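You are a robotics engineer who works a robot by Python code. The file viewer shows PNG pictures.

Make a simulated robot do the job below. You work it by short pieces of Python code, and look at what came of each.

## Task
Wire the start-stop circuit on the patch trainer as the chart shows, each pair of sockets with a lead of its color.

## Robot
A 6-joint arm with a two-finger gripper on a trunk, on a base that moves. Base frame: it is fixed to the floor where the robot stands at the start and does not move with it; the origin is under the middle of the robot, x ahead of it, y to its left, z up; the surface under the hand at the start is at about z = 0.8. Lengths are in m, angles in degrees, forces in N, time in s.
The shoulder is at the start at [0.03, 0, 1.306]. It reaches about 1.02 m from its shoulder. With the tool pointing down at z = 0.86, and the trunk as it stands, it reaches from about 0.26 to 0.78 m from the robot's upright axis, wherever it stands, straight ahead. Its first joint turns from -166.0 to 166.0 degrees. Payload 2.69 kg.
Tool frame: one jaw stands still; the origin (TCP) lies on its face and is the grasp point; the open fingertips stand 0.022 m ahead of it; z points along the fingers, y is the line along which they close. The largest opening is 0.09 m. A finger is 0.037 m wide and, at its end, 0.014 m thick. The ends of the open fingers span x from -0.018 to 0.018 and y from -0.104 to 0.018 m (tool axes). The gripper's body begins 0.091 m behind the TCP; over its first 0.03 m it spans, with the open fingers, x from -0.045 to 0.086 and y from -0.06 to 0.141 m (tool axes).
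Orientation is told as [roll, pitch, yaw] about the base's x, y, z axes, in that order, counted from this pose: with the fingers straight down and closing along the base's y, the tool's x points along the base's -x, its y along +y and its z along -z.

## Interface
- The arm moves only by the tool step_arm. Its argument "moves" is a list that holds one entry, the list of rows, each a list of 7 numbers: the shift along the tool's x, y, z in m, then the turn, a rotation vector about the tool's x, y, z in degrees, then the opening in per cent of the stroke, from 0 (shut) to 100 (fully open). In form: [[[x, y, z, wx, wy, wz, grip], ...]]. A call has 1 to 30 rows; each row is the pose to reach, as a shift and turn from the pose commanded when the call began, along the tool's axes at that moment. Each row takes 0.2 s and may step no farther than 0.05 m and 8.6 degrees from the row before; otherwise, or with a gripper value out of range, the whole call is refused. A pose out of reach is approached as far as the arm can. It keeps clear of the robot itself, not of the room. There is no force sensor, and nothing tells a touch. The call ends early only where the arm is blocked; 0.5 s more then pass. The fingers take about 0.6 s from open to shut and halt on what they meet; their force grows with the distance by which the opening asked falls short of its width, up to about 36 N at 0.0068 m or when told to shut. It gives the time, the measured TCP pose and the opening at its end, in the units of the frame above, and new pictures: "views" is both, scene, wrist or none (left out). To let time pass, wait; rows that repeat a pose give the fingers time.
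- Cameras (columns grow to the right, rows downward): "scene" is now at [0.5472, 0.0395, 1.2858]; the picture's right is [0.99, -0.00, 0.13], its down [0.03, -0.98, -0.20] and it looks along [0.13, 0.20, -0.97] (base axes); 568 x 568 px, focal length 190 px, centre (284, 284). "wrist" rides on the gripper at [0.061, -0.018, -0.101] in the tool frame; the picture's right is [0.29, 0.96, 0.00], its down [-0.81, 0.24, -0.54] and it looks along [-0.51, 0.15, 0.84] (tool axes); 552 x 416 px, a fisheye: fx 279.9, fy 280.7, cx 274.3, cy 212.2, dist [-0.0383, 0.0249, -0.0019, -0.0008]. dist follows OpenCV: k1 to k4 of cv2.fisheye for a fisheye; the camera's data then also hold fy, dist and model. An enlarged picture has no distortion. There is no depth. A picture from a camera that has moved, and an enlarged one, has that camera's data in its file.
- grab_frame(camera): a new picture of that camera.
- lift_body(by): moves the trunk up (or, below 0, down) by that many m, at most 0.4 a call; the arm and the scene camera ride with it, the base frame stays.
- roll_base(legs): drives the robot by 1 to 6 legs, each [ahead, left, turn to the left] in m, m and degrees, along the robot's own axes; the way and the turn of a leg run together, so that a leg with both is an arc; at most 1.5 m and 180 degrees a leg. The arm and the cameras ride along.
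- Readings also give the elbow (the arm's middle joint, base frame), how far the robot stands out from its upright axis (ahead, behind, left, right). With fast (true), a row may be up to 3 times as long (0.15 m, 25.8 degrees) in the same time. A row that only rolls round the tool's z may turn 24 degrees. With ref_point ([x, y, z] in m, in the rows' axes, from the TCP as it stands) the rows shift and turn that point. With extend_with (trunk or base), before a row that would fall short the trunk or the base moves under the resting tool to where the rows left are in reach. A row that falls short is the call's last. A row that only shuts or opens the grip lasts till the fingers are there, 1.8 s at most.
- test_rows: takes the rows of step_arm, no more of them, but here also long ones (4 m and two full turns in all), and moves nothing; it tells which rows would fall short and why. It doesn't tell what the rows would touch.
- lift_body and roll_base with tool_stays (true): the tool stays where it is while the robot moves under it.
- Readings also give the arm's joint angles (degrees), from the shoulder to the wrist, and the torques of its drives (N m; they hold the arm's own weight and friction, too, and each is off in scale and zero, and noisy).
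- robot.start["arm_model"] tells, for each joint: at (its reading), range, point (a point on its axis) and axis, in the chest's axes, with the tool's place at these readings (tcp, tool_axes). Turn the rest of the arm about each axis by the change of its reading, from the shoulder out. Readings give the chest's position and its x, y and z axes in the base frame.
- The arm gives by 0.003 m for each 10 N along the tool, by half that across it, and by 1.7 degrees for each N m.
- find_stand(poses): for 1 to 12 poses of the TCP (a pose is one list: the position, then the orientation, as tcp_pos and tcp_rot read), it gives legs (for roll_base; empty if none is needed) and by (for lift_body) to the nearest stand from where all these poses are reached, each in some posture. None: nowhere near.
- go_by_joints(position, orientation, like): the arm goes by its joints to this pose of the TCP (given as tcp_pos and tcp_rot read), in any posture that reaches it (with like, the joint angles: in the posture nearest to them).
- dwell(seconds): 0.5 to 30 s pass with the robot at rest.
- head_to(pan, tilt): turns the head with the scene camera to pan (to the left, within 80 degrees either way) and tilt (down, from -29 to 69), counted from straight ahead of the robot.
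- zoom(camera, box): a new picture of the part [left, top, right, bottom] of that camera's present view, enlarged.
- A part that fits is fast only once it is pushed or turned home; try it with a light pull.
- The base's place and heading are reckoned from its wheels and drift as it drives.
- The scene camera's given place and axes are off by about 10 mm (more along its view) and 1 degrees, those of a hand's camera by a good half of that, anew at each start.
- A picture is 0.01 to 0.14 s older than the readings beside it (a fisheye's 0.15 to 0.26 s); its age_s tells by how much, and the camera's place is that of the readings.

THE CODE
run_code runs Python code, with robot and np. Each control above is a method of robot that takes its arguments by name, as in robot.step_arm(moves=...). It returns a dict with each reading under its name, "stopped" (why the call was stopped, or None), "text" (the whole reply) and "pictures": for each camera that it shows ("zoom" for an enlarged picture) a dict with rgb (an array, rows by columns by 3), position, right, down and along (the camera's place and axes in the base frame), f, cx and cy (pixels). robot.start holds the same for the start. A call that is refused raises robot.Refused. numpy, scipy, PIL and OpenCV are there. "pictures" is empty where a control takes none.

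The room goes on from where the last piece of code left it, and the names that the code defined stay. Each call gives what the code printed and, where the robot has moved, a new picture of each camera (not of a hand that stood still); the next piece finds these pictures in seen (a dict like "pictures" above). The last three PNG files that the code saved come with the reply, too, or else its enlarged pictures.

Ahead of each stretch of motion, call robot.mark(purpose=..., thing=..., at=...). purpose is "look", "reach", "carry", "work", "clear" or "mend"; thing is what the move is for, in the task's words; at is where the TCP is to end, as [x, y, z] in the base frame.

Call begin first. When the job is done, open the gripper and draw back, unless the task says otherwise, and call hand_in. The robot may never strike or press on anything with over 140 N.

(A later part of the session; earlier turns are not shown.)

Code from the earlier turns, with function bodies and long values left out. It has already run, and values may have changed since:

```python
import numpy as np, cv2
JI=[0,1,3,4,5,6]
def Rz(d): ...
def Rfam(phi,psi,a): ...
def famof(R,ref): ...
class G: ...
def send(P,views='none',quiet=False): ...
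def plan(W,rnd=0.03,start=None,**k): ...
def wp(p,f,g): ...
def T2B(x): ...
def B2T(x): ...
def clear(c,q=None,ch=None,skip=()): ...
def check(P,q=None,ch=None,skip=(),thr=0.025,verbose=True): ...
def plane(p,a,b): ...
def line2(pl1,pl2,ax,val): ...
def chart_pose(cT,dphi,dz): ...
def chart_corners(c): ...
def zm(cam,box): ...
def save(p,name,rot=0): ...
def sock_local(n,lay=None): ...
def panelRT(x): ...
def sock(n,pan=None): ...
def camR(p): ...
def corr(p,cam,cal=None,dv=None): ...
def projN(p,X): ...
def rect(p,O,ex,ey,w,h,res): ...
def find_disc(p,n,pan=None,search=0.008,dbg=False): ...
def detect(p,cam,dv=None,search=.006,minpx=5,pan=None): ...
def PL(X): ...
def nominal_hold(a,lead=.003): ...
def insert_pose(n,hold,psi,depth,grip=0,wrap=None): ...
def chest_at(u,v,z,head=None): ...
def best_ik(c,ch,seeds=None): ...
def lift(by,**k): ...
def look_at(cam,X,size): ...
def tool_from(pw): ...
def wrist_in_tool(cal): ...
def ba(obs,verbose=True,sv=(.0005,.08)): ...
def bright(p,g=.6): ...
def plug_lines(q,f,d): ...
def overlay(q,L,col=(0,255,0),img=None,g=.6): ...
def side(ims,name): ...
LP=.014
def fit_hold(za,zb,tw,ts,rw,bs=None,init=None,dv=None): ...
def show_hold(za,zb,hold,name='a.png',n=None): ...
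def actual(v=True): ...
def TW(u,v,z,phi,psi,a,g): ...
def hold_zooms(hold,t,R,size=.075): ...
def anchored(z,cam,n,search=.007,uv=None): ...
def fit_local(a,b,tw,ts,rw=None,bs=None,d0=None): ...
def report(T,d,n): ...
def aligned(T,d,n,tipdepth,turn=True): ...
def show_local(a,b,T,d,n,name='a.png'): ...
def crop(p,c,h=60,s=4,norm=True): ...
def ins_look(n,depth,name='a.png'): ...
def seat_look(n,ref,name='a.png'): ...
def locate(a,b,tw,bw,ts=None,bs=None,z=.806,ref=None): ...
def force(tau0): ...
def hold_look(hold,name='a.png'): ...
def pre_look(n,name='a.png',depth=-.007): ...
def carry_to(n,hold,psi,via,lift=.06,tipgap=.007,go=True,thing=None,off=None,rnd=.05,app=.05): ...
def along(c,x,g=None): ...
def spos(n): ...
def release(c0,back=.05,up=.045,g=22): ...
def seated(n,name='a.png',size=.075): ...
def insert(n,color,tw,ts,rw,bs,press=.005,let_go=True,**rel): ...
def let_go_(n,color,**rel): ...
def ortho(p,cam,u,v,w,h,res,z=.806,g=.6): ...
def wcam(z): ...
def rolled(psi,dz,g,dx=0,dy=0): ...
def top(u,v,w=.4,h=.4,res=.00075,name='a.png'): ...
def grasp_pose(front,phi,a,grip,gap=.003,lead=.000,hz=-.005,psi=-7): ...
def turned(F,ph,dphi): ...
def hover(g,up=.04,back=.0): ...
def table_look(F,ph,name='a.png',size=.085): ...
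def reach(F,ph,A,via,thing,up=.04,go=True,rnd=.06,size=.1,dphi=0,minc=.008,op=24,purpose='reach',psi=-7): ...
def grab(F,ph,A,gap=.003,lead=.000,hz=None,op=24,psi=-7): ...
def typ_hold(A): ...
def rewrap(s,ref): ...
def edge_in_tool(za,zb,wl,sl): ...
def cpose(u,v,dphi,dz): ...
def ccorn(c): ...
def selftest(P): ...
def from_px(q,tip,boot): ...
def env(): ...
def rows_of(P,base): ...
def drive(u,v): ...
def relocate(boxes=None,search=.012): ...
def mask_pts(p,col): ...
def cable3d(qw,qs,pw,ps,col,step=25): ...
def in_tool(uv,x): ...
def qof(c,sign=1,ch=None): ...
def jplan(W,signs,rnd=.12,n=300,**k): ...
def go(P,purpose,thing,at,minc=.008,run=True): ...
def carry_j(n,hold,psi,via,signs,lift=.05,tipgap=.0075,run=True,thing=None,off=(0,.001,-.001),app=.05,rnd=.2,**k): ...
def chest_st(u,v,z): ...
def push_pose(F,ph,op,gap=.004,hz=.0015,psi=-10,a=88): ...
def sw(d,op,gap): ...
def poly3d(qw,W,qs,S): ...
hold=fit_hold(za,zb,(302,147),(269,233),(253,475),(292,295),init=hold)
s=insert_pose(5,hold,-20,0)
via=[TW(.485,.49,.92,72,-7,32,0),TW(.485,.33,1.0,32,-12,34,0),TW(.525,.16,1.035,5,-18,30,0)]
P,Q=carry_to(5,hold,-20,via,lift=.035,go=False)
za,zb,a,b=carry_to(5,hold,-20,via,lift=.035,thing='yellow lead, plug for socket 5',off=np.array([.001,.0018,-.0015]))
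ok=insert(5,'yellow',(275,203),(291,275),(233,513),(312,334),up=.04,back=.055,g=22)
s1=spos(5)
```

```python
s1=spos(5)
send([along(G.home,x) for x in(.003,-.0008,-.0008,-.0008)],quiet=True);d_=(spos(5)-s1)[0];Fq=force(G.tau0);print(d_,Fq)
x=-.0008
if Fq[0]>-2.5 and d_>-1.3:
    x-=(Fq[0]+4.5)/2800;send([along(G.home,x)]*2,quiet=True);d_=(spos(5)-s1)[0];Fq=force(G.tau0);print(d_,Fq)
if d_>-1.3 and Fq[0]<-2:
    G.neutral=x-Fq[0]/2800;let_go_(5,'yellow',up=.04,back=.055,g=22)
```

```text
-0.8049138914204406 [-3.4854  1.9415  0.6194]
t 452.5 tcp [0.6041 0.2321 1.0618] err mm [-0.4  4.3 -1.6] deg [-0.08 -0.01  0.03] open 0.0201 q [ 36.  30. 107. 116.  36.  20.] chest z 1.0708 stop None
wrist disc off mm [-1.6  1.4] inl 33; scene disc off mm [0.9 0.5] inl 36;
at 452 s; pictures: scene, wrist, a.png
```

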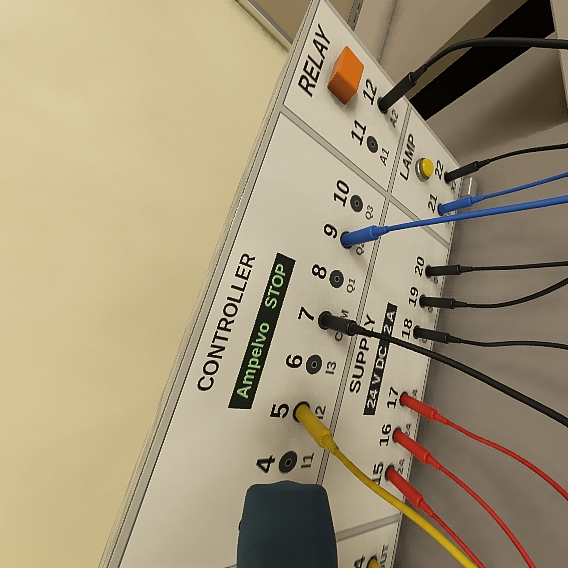

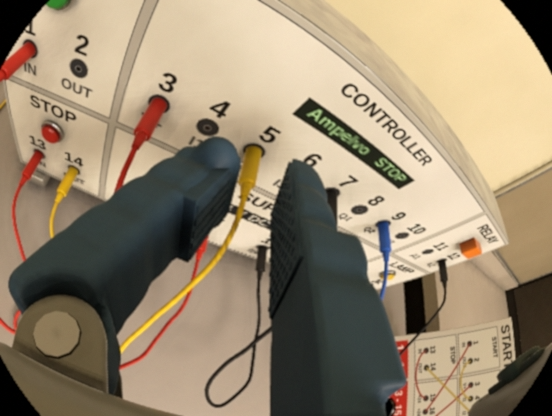

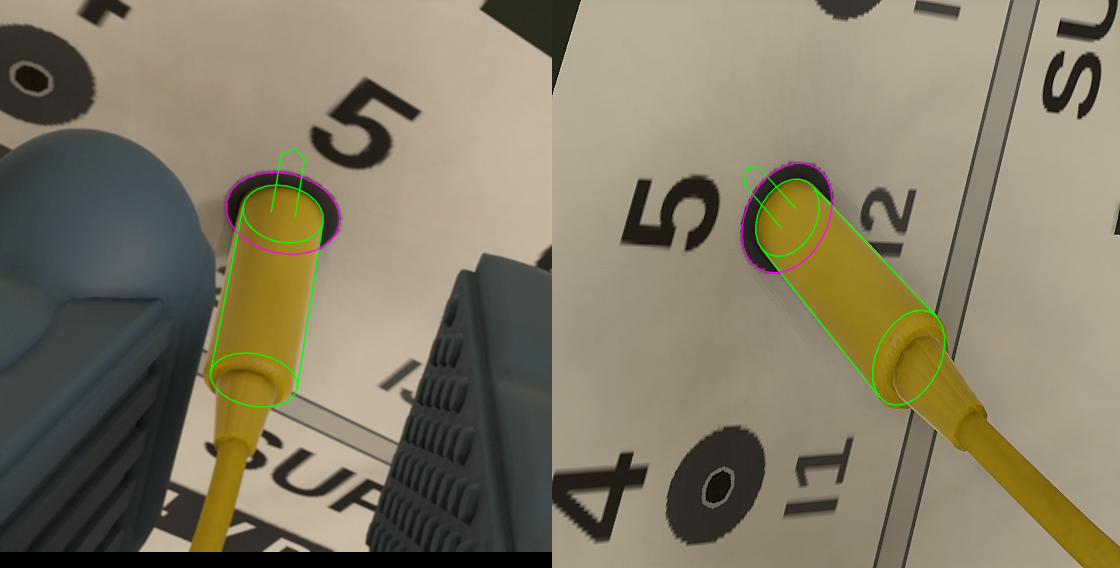

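```python
def hook(u,v,z,phi,op=30,psi=5,a=92):
    R=Rfam(phi+G.th,psi,a);return wp(T2B([u,v,z])-R@[0,0,.022],(phi+G.th,psi,a),op)
h=hook(.697,.449,.85,115)
P=plan([TW(.56,.22,1.12,30,-10,45,26),TW(.61,.43,1.04,95,0,82,30),hook(.69,.455,.92,115),h],rnd=.05)
Q=go(P,'reach','',h,run=False)
D=plan([hook(.697,.449,.8,115),hook(.66,.44,.8,115),hook(.57,.39,.8,118),hook(.46,.36,.8,105),hook(.352,.357,.8,95)],start=h,rnd=.02)
Q2,_,_,_=check(D,q=Q[-1],skip=(('fix','table'),('mov','table')),thr=.04);print(np.round(Q2[::2][:,JI]));print(selftest(np.vstack([P,D])))
```

```text
rows 20 ikerr 0.0000 margin 40 maxdq 16 qend [-5. 49. 80. -5. 55. 62.] min elbow 80 min|j6| 36
  near: head/panel 10@11
True
[[ 36.  29. 106. 110.  36.  26.]
 [ 38.  23. 106.  81.  42.  48.]
 [ 37.  19. 104.  59.  52.  63.]
 [ 32.  20. 100.  45.  59.  67.]
 [ 25.  22.  96.  34.  63.  69.]
 [ 17.  24.  94.  24.  65.  69.]
 [  9.  25.  92.  15.  65.  68.]
 [  1.  30.  89.   6.  64.  66.]
 [ -4.  41.  82.  -3.  61.  62.]
 [ -5.  48.  80.  -5.  56.  62.]]
rows 12 ikerr 0.0000 margin 8 maxdq 8 qend [ 18.  27. 139. -15.  17.  70.] min elbow 80 min|j6| 17
  near: head/panel 35@4, head/p1 38@6
[[ -5.  49.  80.  -5.  54.  62.]
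 [ -3.  48.  90.  -6.  45.  61.]
 [  2.  42. 104.  -8.  37.  56.]
 [  7.  36. 117. -10.  30.  60.]
 [ 13.  31. 129. -12.  23.  66.]
 [ 17.  28. 138. -15.  18.  70.]]
True
at 452 s; pictures: scene, wrist
```

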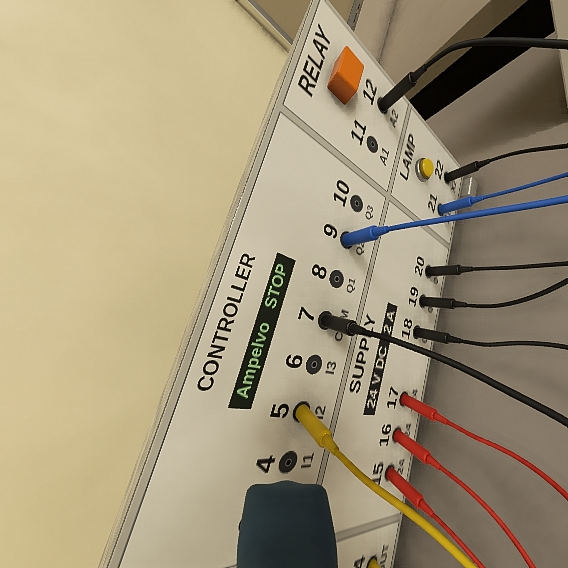

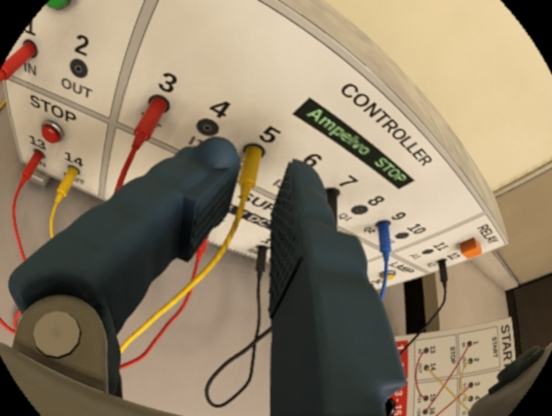

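```python
P=plan([TW(.545,.22,1.12,30,-10,45,26),TW(.575,.44,1.05,95,0,82,30),hook(.685,.46,.92,115),h],rnd=.05)
go(P,'reach','yellow lead, loop',hook(.697,.449,.8,115))
top(.68,.42,w=.3,h=.4,res=.0005,name='b.png')
```

```text
rows 21 ikerr 0.0000 margin 40 maxdq 15 qend [-5. 49. 80. -5. 55. 62.] min elbow 80 min|j6| 36
  near: 
t 457.8 tcp [0.6022 0.5786 0.8719] err mm [ 0.4  1.8 -0. ] deg [ 0.19 -0.11 -0.  ] open 0.0273 q [-5. 48. 81. -5. 54. 62.] chest z 1.0708 stop None
true-cmd mm [-0.4  3.4 -0.7] deg [ 0.11 -0.04 -0.03]
at 458 s; pictures: scene, wrist, b.png
```

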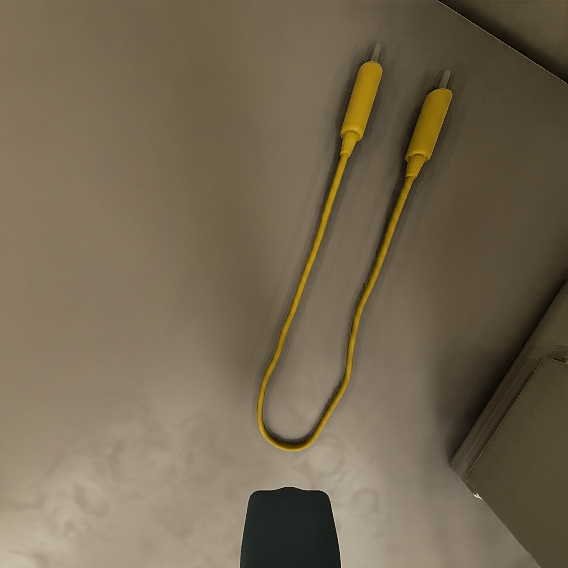

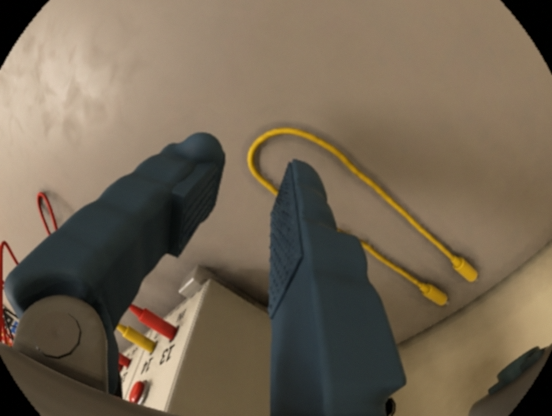

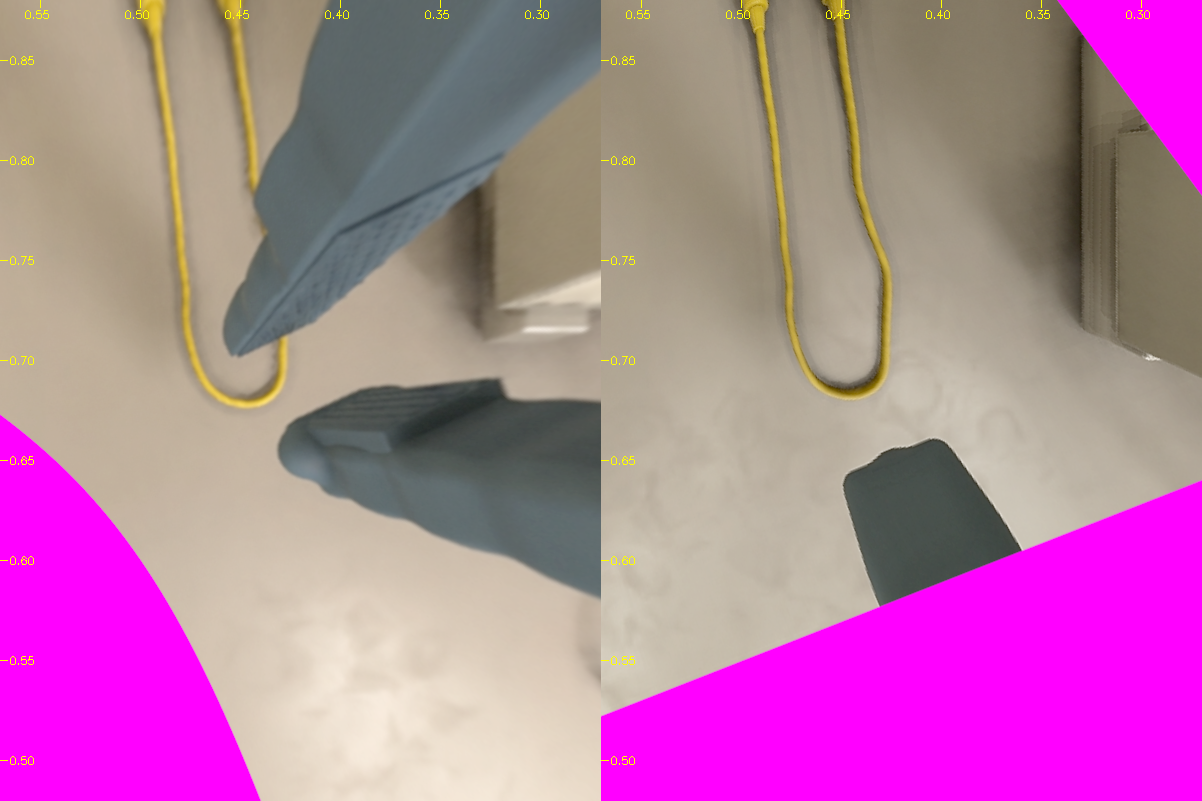

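```python
zt=.7992
g=hook(.700,.4455,zt,115);u_=g.copy();u_[2]+=.015
robot.mark(purpose='work',thing='yellow lead, draw it forward by its loop',at=[float(x) for x in hook(.352,.357,zt,95)[:3]])
tau0=np.array(G.st['joint torques'])
send(plan([u_,g],rnd=.004,v=.02));Fz=force(tau0);print(Fz)
if Fz[2]>-1.5: zt-=.0015
if Fz[2]<-9: zt+=.001
D=plan([hook(.685,.444,zt,115),hook(.66,.44,zt,115),hook(.57,.39,zt,118),hook(.46,.36,zt,105),hook(.352,.357,zt,95)],rnd=.02,v=.026)
assert selftest(D)
send(D);actual()
top(.5,.4,w=.3,h=.4,res=.0005,name='b.png')
```

```text
t 459.1 tcp [0.6058 0.5768 0.8227] err mm [0.4 2.9 1.6] deg [ 0.25 -0.19  0.  ] open 0.0273 q [-5. 53. 80. -6. 50. 62.] chest z 1.071 stop None
[ 1.2524  0.9012 -7.5193]
!!! time: 462.4
tcp_pos: [0.3557, 0.4401, 0.8227]
tcp_rot: [-4.6, -1.5, -67.1]
opening: 0.0273
joint angles: [12.3, 31.1, 0.0, 128.4, -9.7, 23.5, 63.0]
joint torques: [-0.45, -21.16, -0.69, -5.19, 0.35, 0.15, -0.04]
elbow: [0.2008, 0.4894, 1.3962]
joints allow a turn about the tool's z of: [110.0, -230.0]
trunk travel left (down, up): [-0.14, 0.4]
robot x, y, heading: [-0.0658, 0.5468, -0.5]
stands out: [0.563, 0.27, 0.27, 0.27]
chest position: [-0.0607, 0.547, 1.072]
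chest axes: [[0.9999, -0.0136, -0.0026], [0.0136, 0.9999, 0.0006], [0.0026, -0.0006, 1.0]]
head pan, tilt: [0.0, 3.0]
stopped in row 15: the arm was blocked; the commanded pose is now the measured one
t 462.4 tcp [0.3557 0.4401 0.8227] err mm [75.2 18.5  1.6] deg [ 0.6  -0.22  7.  ] open 0.0273 q [ 12.  31. 128. -10.  24.  63.] chest z 1.072 stop stopped in row 15: the arm was blocked; the commanded pose is now the measured one
Traceback (most recent call last):
  File "code194", line 10, in <module>
    send(D);actual()
    ~~~~^^^
RuntimeError: move fell short
at 462 s; pictures: scene, wrist
```

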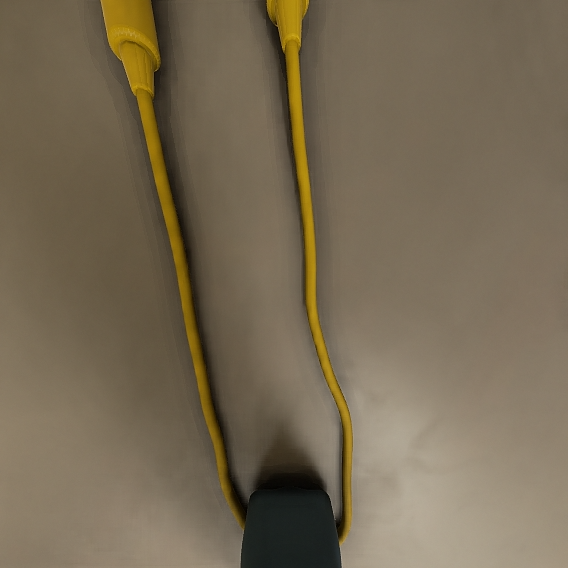

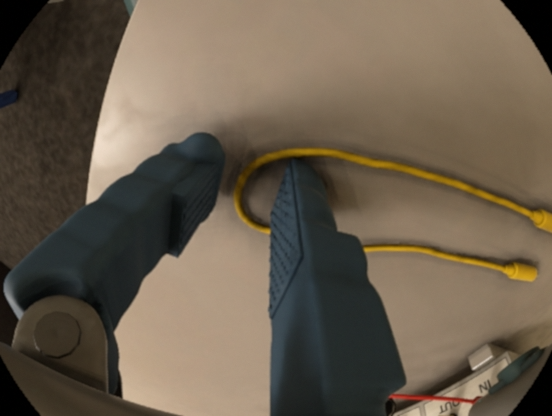

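```python
G.cmd=np.r_[G.p,famof(G.R,G.cmd[3:6]),G.cmd[6]];print(B2T(G.cmd[:3]),G.cmd[3:]);G.fr_t=None;actual()
print(force(tau0),len(D),np.round([B2T(c[:3]) for c in D[11:16]],3))
top(.52,.39,w=.3,h=.4,res=.0005,name='b.png')
```

```text
[0.4312 0.362  0.8227] [112.7793   4.5984  91.5048  30.    ]
true-cmd mm [-1.4 -1.   0.1] deg [ 0.06 -0.02  0.03]
[ -1.3823   2.827  -24.9605] 17 [[0.444 0.361 0.821]
 [0.42  0.36  0.821]
 [0.395 0.359 0.821]
 [0.373 0.359 0.821]
 [0.359 0.358 0.821]]
at 462 s; pictures: b.png
```

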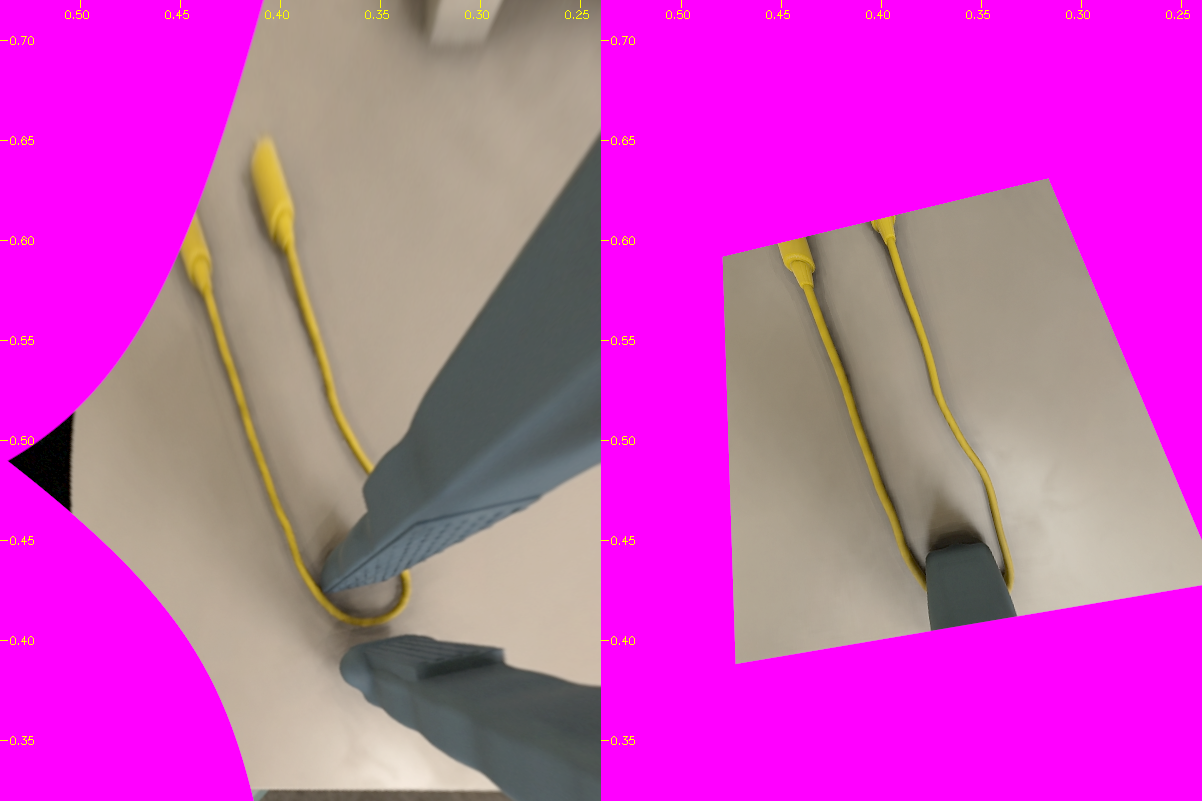

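```python
zt=.8016
D=plan([hook(.42,.361,zt,101,psi=2),hook(.352,.362,zt,97,psi=0)],rnd=.005,v=.02)
e=hook(.357,.362,zt+.004,96,psi=0);e2=hook(.375,.362,.87,85,psi=-3,a=82,op=26)
D2=plan([e,e2,TW(.50,.37,.93,30,-7,42,24)],start=D[-1],rnd=.02)
Q,_,_,mm=check(np.vstack([D,D2]),skip=(('fix','table'),('mov','table')),thr=.04);print(np.round(Q[::2][:,JI]));assert selftest(np.vstack([D,D2])) and mm>2
robot.mark(purpose='work',thing='yellow lead, draw it forward by its loop',at=[float(x) for x in D[-1][:3]])
send(D)
robot.mark(purpose='reach',thing='yellow lead, plug for socket 2',at=[float(x) for x in T2B([.55,.37,.824])])
send(D2);actual()
top(.52,.37,w=.34,h=.4,res=.0005,name='b.png')
```

```text
rows 20 ikerr 0.0000 margin 5 maxdq 11 qend [ 30.  24. 137.  96.  43.  17.] min elbow 129 min|j6| 11
  near: 
[[ 13.  31. 129.  -9.  22.  63.]
 [ 15.  29. 135.  -8.  17.  62.]
 [ 18.  27. 140.  -9.  12.  61.]
 [ 19.  26. 142.  -9.  11.  61.]
 [ 21.  22. 139.   8.  19.  48.]
 [ 26.  19. 134.  24.  32.  42.]
 [ 28.  21. 132.  39.  36.  40.]
 [ 31.  22. 132.  55.  39.  35.]
 [ 31.  23. 134.  76.  41.  27.]
 [ 31.  24. 136.  93.  43.  18.]]
t 464.3 tcp [0.2779 0.425  0.8234] err mm [ 0.2 -1.  -0.2] deg [ 0.03 -0.1  -0.03] open 0.0273 q [ 19.  26. 143.  -8.  11.  60.] chest z 1.072 stop None
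t 467.2 tcp [0.4222 0.4598 0.9287] err mm [ 0.4 -0.9 -1.3] deg [-0.29  0.17 -0.02] open 0.0213 q [ 30.  23. 137.  96.  43.  17.] chest z 1.072 stop None
true-cmd mm [-1.6 -0.2 -0.1] deg [-0.32  0.13  0.02]
at 467 s; pictures: scene, wrist, b.png
```

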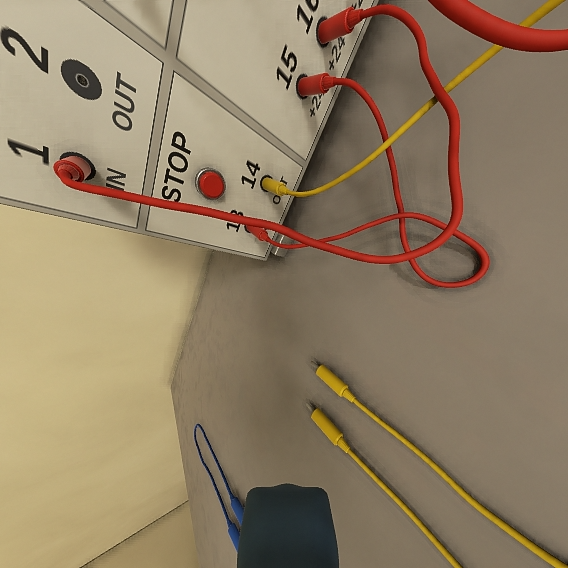

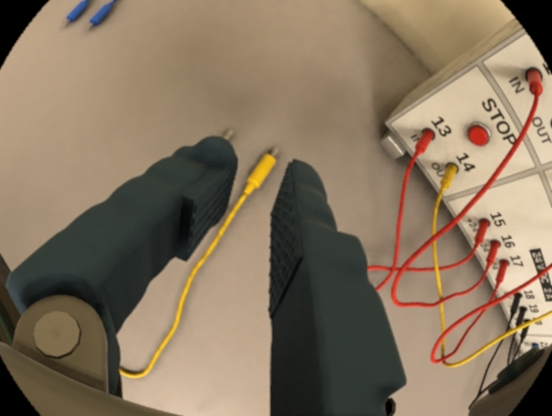

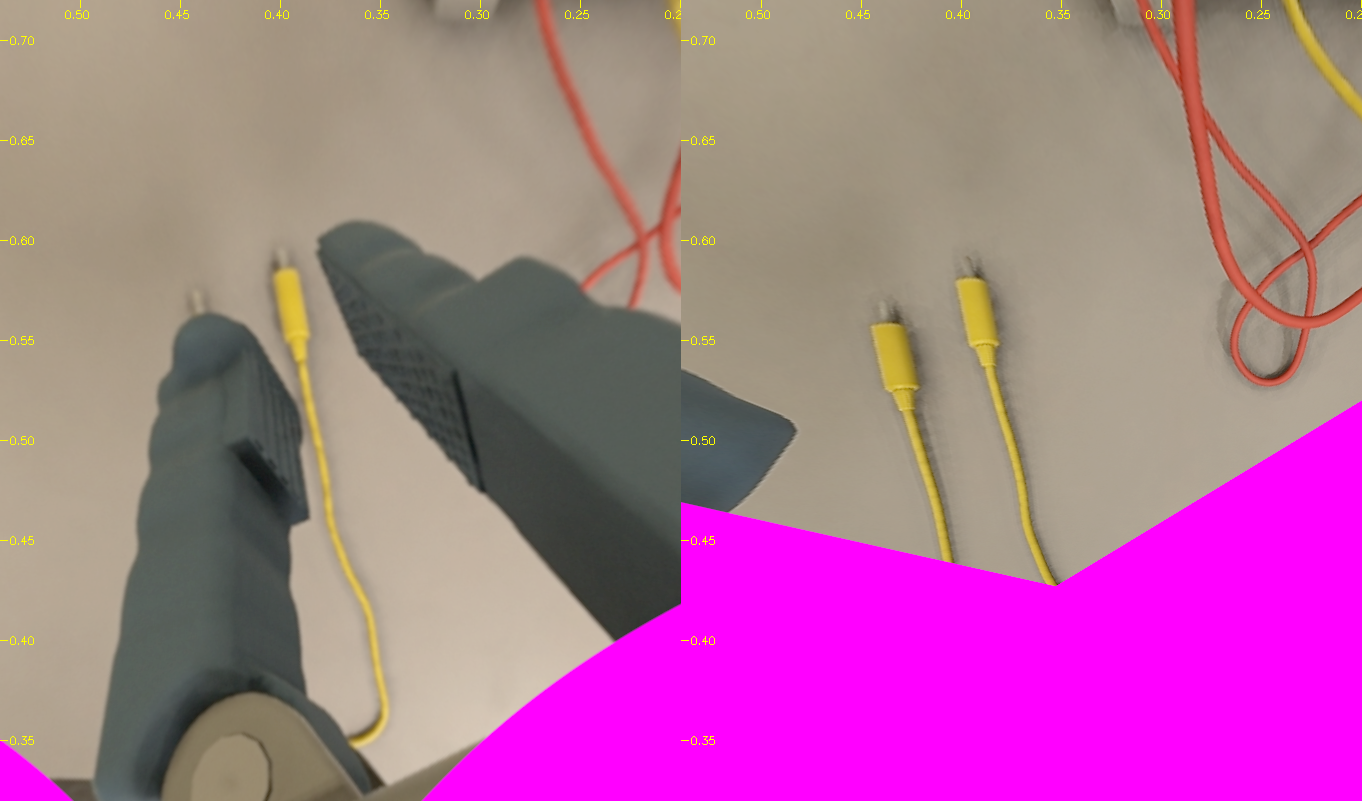

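```python
ph=12+G.th;F=T2B([.595,.398,.806])-Rz(ph)[:,0]*LP
za,zb,a,b=reach(F,ph,28,[],'yellow lead, plug for socket 2',dphi=2,up=.035)
```

```text
rows 5 ikerr 0.0000 margin 9 maxdq 13 qend [ 23.  43. 138. 135.  62.  -8.] min elbow 137 min|j6| 44
  near: mov/table 27@4
rows 1 ikerr 0.0000 margin 12 maxdq 6 qend [ 23.  49. 135. 137.  65. -11.] min elbow 135 min|j6| 65
  near: body/table 17@0, head/table 20@0
t 469.3 tcp [0.4768 0.4825 0.8591] err mm [ 2.5 -0.8  1.1] deg [-0.08  0.07  0.02] open 0.0213 q [ 23.  42. 138. 135.  62.  -8.] chest z 1.072 stop None
true-cmd mm [ 0.9 -0.5 -1.3] deg [-0.08 -0.    0.15]
at 469 s; pictures: scene, wrist, a.png
```

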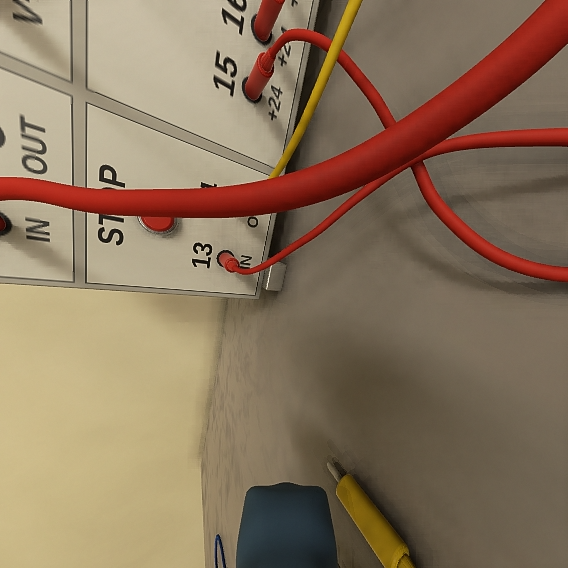

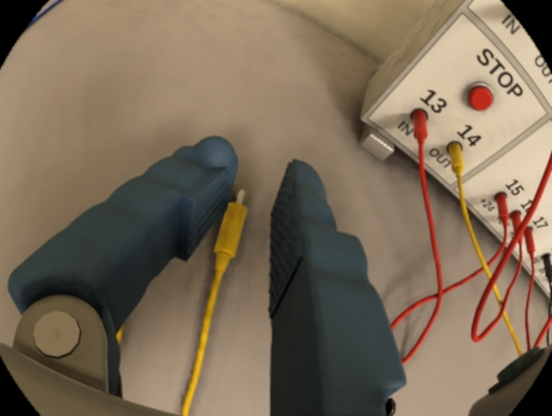

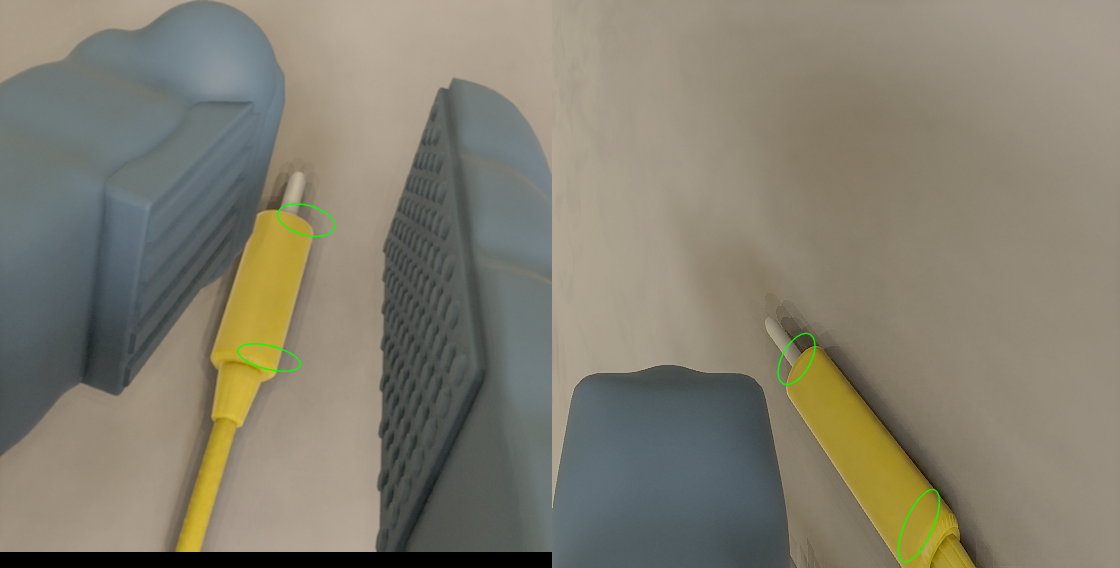

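```python
F,ph=locate(a,b,(298,173),(226,422))
t,R=grab(*turned(F,ph,2),28,lead=.0005); 
hold=typ_hold(28); za,zb=hold_look(hold)[:2]
```

```text
wrist: tip [0.5905 0.4013 0.806 ] len 55.3 phi(table) 11.8
touch -2.3 N; lower: -5.0 N; t 471.6 tcp [0.4678 0.4887 0.8244] err mm [0.7 1.  2.5] deg [ 0.15 -0.38  0.41] open 0.0101 q [ 23.  48. 138. 137.  67. -13.] chest z 1.0721 stop None
true-cmd mm [-0.1  0.8  2. ] deg [ 0.15 -0.43  0.32]
force [-0.5 -1.3 -4.3] C1 z 0.7980 reading 0.7985
at 472 s; pictures: scene, wrist, a.png
```

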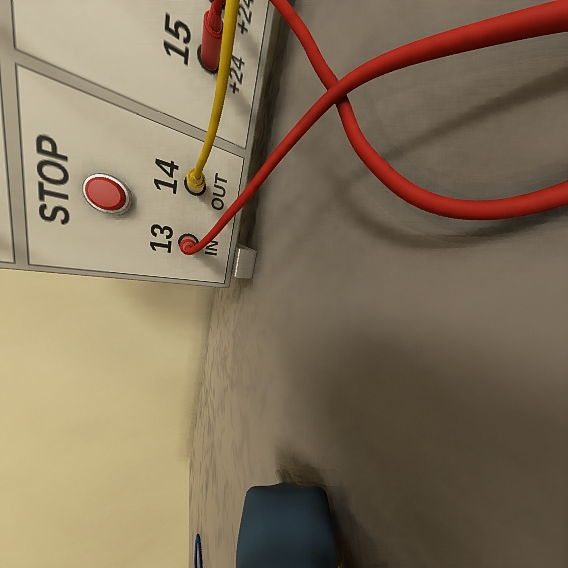

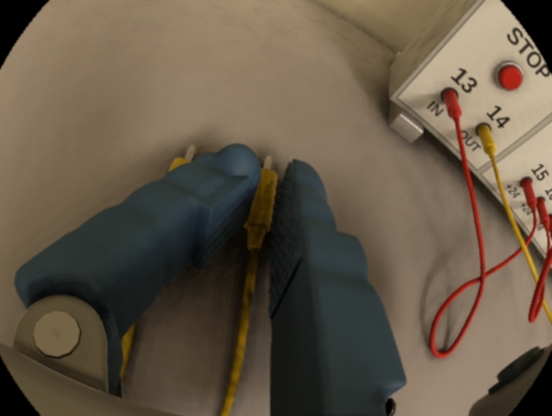

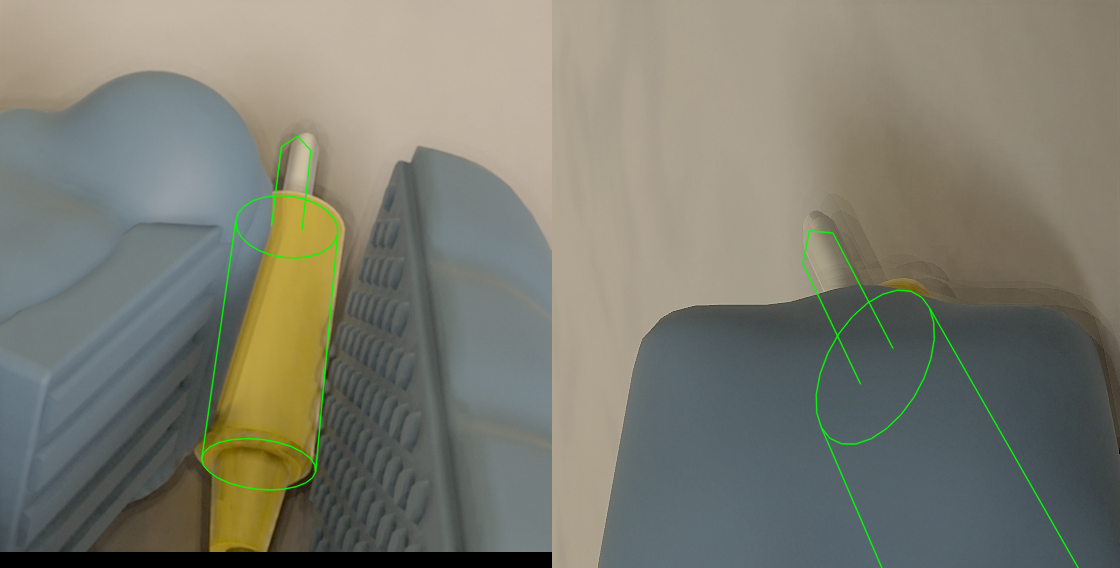

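```python
hold=fit_hold(za,zb,(307,133),(263,213),(253,460),(290,282),init=hold)
s=insert_pose(2,hold,-6,0);print(np.round(qof(s,1)[JI]),{k:round(v*1000) for k,v in clear(s).items() if v<.04})
via=[TW(.52,.385,.89,20,-7,32,0),TW(.51,.335,1.0,18,-7,34,0),TW(.555,.27,1.04,5,-7,30,0)]
P,Q=carry_to(2,hold,-6,via,lift=.02,go=False,rnd=.035);print(np.round(Q[::2][:,JI]))
assert Q[:,3].max()<145
za,zb,a,b=carry_to(2,hold,-6,via,lift=.02,rnd=.035,thing='yellow lead, plug for socket 2',off=np.array([.0005,.0,-.0005]))
```

```text
hold f mm [-1.8 -7.5 34.3] alpha 27.2 yaw -1.3 res [-2.1  3.8 -4.2 -0.3  0.  -1.   1.4]
[ 23.  30. 112. 127.  34.  26.] {('fix', 'panel'): 1, ('mov', 'panel'): 1, ('mov', 'p1'): -3, ('fix', 'p3'): 30, ('fix', 'START'): 17, ('mov', 'START'): 14}
rows 12 ikerr 0.0000 margin 6 maxdq 9 qend [ 24.  29. 115. 127.  35.  25.] min elbow 115 min|j6| 35
  near: mov/p1 15@11
[[ 24.  47. 138. 136.  65. -12.]
 [ 28.  34. 141. 123.  55.  -3.]
 [ 32.  21. 139. 109.  48.  15.]
 [ 33.  17. 133. 108.  43.  26.]
 [ 29.  22. 124. 121.  39.  26.]
 [ 25.  28. 116. 127.  36.  25.]]
rows 11 ikerr 0.0000 margin 6 maxdq 10 qend [ 24.  28. 115. 127.  35.  25.] min elbow 115 min|j6| 35
  near: mov/p1 17@10
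t 474.4 tcp [0.6113 0.3683 1.0243] err mm [-0.2 -0.7  0.7] deg [-0.27 -0.36  0.15] open 0.0101 q [ 24.  28. 116. 128.  36.  24.] chest z 1.072 stop None
wrist disc off mm [-1.3  2. ] inl 58; scene disc off mm [0.7 0.5] inl 71;
at 474 s; pictures: scene, wrist, a.png, b.png
```

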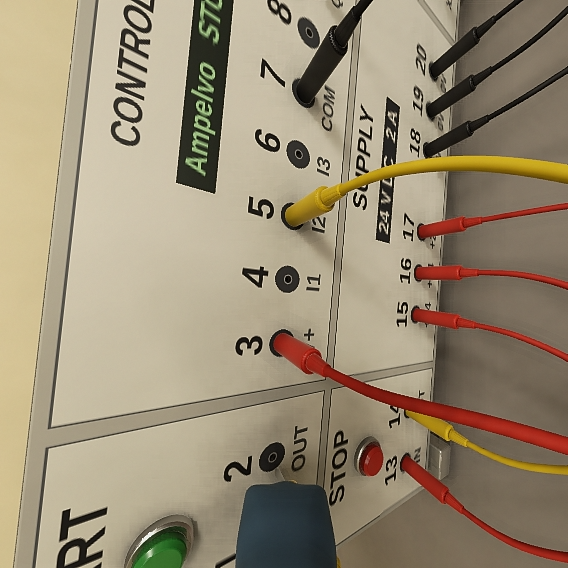

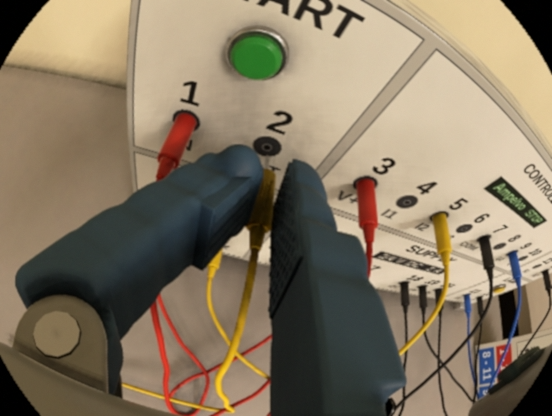

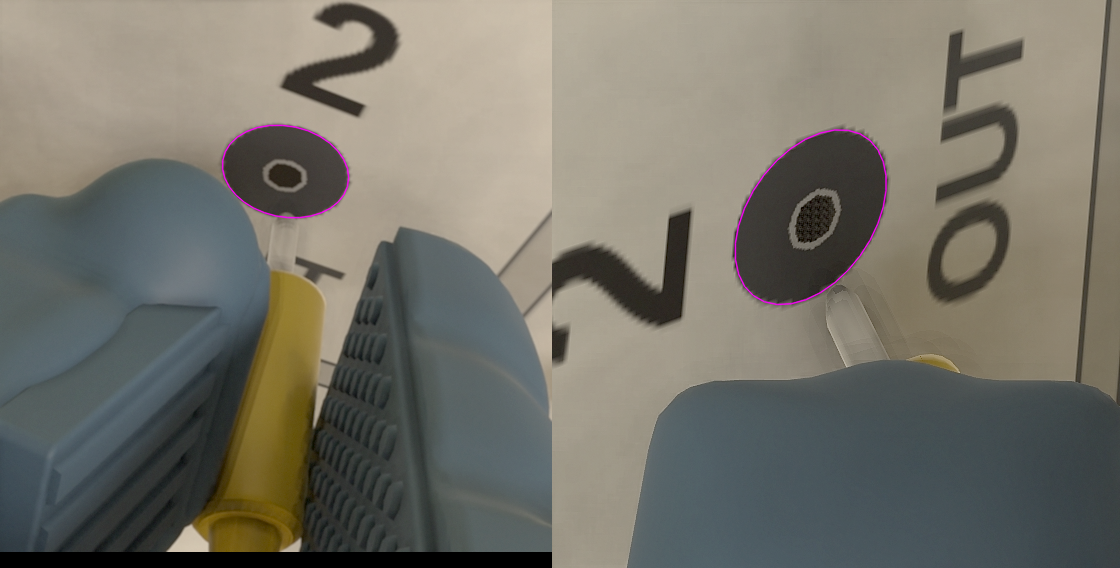

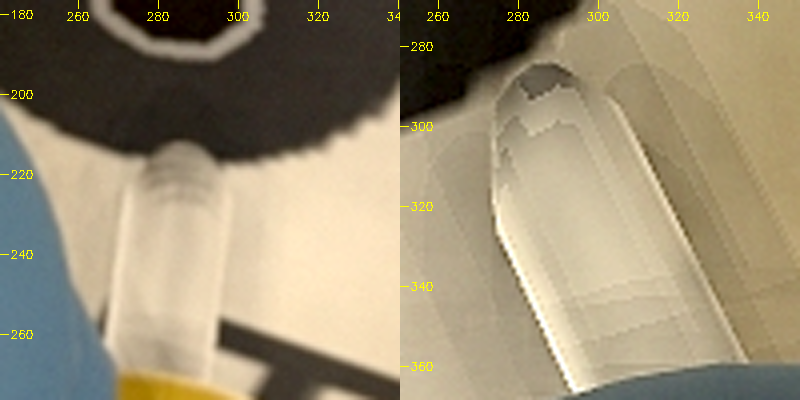

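```python
ok=insert(2,'yellow',(286,214),(286,287),(248,525),(313,358),press=.006,up=.025,back=.06,g=21); print(ok)
```

```text
res [-0.5  2.2 -3.2  0.9  0.5 -0.2 -0.  -1.7  2.3]
tip: depth -8.7 left -0.7 up 1.5 mm; axis left 1.7 up -0.8 deg
fed: depth 5.5 force [2.8 1.  1.4] 0.0101
pressed: depth 15.1 force [13.8 -0.5  2.5] 0.0095
pulled: depth 14.6 force [-2.7  3.9  3.2]
t 479.8 tcp [0.5753 0.3632 1.0467] err mm [-0.2  0.2 -0.2] deg [-0.11 -0.12 -0.  ] open 0.0185 q [ 26.  22. 122. 126.  36.  25.] chest z 1.0716 stop None
wrist disc off mm [0.8 4.9] inl 32; scene disc off mm [0.7 0.3] inl 36; 
True
at 480 s; pictures: scene, wrist, a.png
```

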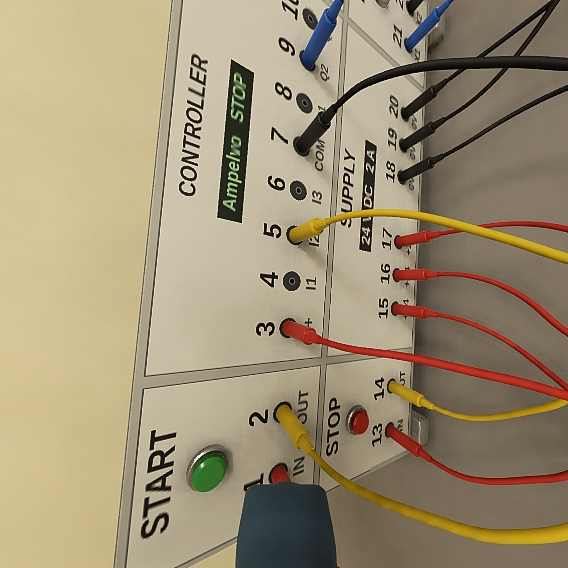

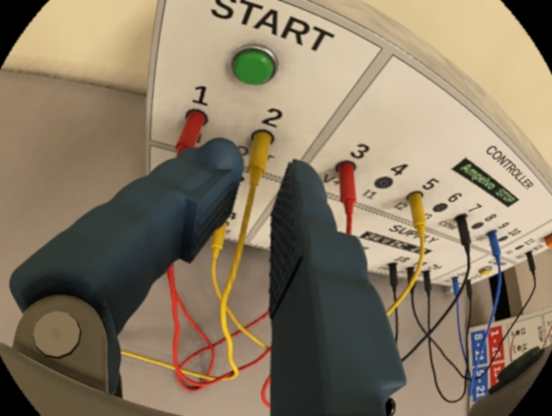

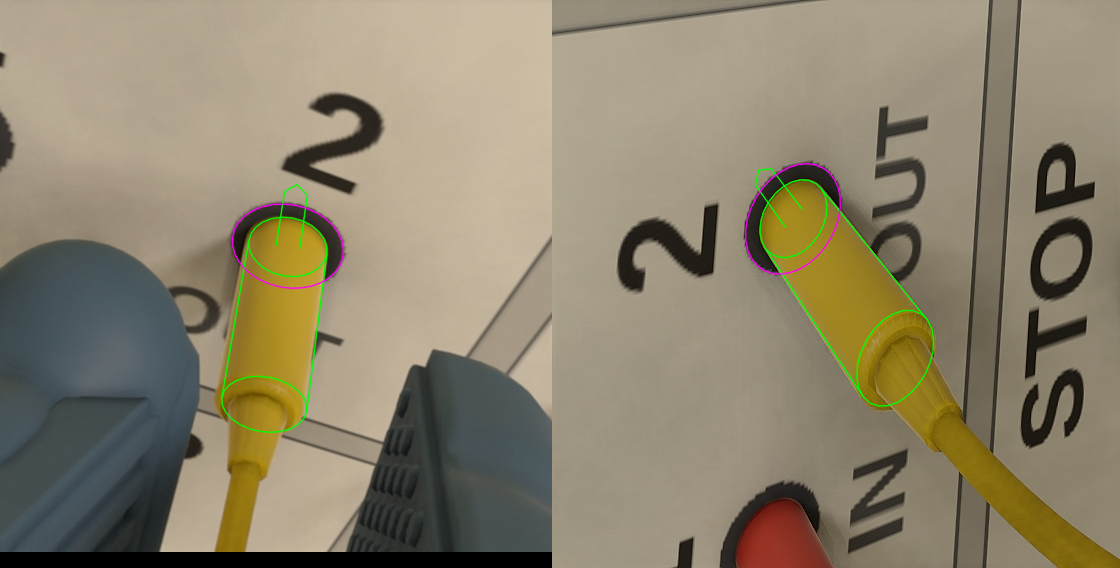

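```python
P=plan([TW(.55,.30,1.06,18,-7,34,24),TW(.52,.395,.985,42,-7,40,24)],rnd=.04)
go(P,'reach','yellow lead, free plug for socket 4',T2B([.53,.42,.824]))
top(.54,.36,w=.38,h=.36,res=.0006,name='b.png')
```

```text
rows 9 ikerr 0.0000 margin 17 maxdq 12 qend [ 28.  20. 130.  78.  50.  31.] min elbow 122 min|j6| 37
  near: fix/p2 25@0, mov/p1 25@0, mov/p2 26@0
t 482.1 tcp [0.436  0.4915 0.9847] err mm [-0.8  2.5 -0.3] deg [-0.18 -0.34  0.26] open 0.0208 q [ 28.  19. 131.  79.  50.  30.] chest z 1.0703 stop None
true-cmd mm [-1.2  3.2 -0.9] deg [-0.15 -0.37  0.23]
at 482 s; pictures: scene, wrist, b.png
```

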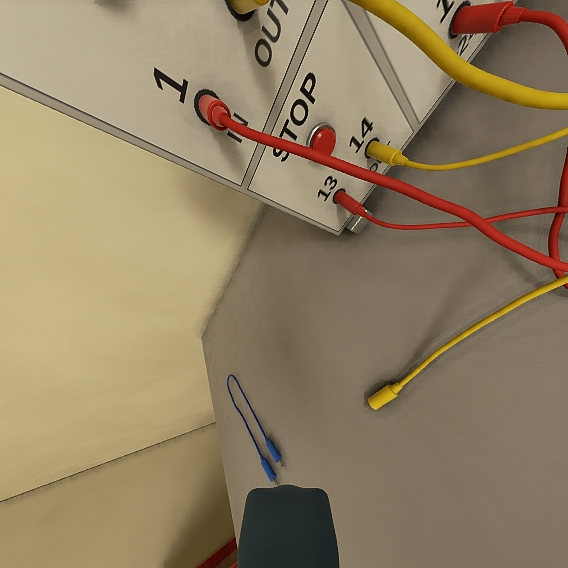

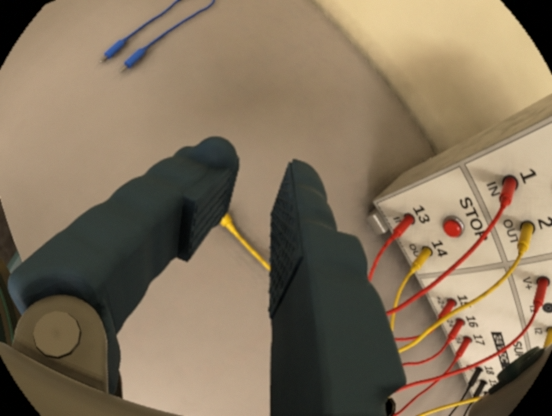

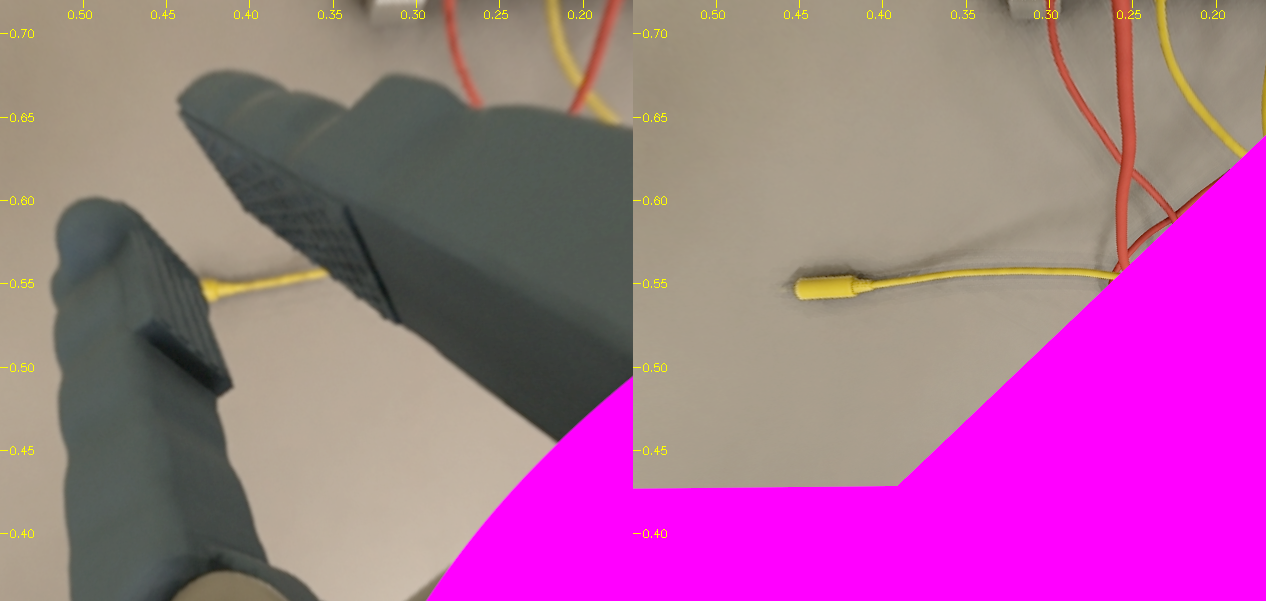

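```python
def cage(F,ph,a,op,gap=.0008,hz=.0003,lead=-.002):
    psi=np.interp(a,[28,85],[-7,-14]);return grasp_pose(F,ph,a,op,gap=gap,lead=lead,hz=hz,psi=psi)
def cage_turn(F0,ph0,F1,ph1,a0=85,a1=28,op=15,off=0):
    W=[]
    for s in np.linspace(0,1,9)[1:]:
        c=cage(F0+(F1-F0)*s**1.3,ph0+(ph1-ph0)*min(1,s*1.15),a0+(a1-a0)*s**1.4,op);c[:2]-=off;W.append(c)
    return W
ph=95+G.th;F=T2B([.546,.465,.806])-Rz(ph)[:,0]*LP
g=cage(F,ph,85,28,gap=.003);h=hover(g,.04)
P=plan([TW(.545,.44,.95,80,-12,72,28),h],rnd=.04)
Q=go(P,'reach','',g,run=False)
F1=T2B([.565,.418,.806]);T=plan([g]+cage_turn(F,ph,F1,22+G.th),start=h,rnd=.005,v=.015,w=6)
Q2,_,_,_=check(T,q=Q[-1],skip=(('fix','table'),('mov','table')),thr=.05);print(np.round(Q2[::2][:,JI]),selftest(np.vstack([P,T])))
print(np.round([B2T(c[:3]+Rfam(*c[3:6])@[0,.09,-.162]) for c in T[::2]],3))
```

```text
rows 11 ikerr 0.0000 margin 18 maxdq 7 qend [  5.  30. 121.  30.  20.  40.] min elbow 120 min|j6| 20
  near: 
True
[[ 28.  20. 129.  76.  49.  32.]
 [ 23.  20. 125.  63.  46.  38.]
 [ 17.  20. 122.  49.  42.  44.]
 [ 11.  22. 120.  37.  36.  47.]
 [  7.  27. 121.  31.  26.  43.]
 [  5.  30. 121.  30.  20.  40.]]
rows 20 ikerr 0.0000 margin 9 maxdq 9 qend [ 25.  48. 136. 127.  65. -11.] min elbow 121 min|j6| 16
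  near: head/p1 10@7, body/table 22@19, head/table 26@19, head/p2 40@8, rear/table 41@19, head/panel 50@5
[[  5.  31. 121.  31.  19.  39.]
 [  5.  34. 121.  36.  17.  33.]
 [  6.  35. 122.  43.  16.  34.]
 [  9.  35. 123.  54.  17.  33.]
 [ 12.  35. 125.  70.  20.  25.]
 [ 15.  35. 127.  88.  24.  15.]
 [ 17.  36. 130. 105.  31.   4.]
 [ 19.  38. 134. 120.  40.  -4.]
 [ 21.  42. 138. 132.  52. -10.]
 [ 24.  47. 136. 128.  63. -11.]] True
[[0.604 0.424 1.037]
 [0.604 0.424 1.011]
 [0.598 0.405 1.001]
 [0.587 0.375 0.999]
 [0.569 0.345 0.994]
 [0.544 0.321 0.986]
 [0.514 0.303 0.974]
 [0.481 0.293 0.959]
 [0.45  0.292 0.939]
 [0.441 0.278 0.916]]
at 482 s; pictures: scene, wrist
```

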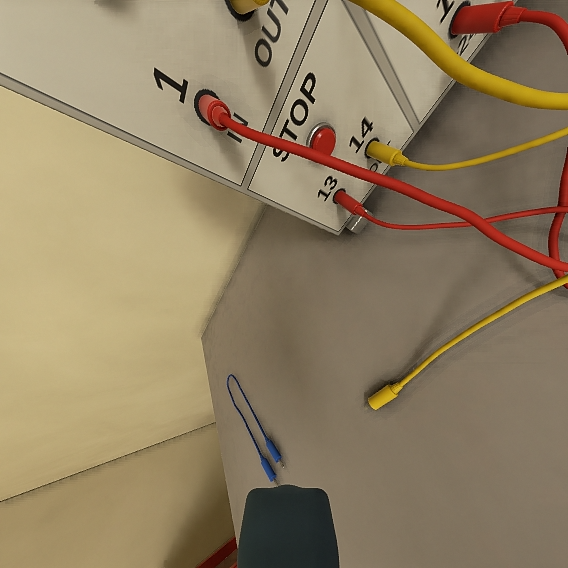

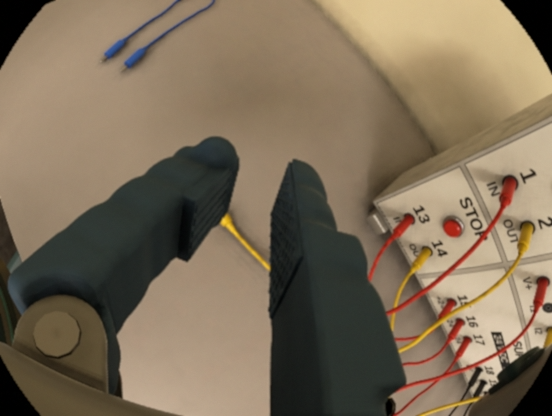

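```python
go(P,'reach','yellow lead, free plug for socket 4',g)
za,zb,a,b=table_look(F,ph,size=.11)
```

```text
rows 11 ikerr 0.0000 margin 18 maxdq 7 qend [  5.  30. 121.  30.  20.  40.] min elbow 120 min|j6| 20
  near: 
t 484.7 tcp [0.4643 0.5353 0.8647] err mm [1.  1.8 1.6] deg [-0.13 -0.09  0.25] open 0.0244 q [  5.  29. 122.  30.  20.  40.] chest z 1.0709 stop None
true-cmd mm [0.3 1.2 2.5] deg [-0.19 -0.15  0.32]
at 485 s; pictures: scene, wrist, a.png
```

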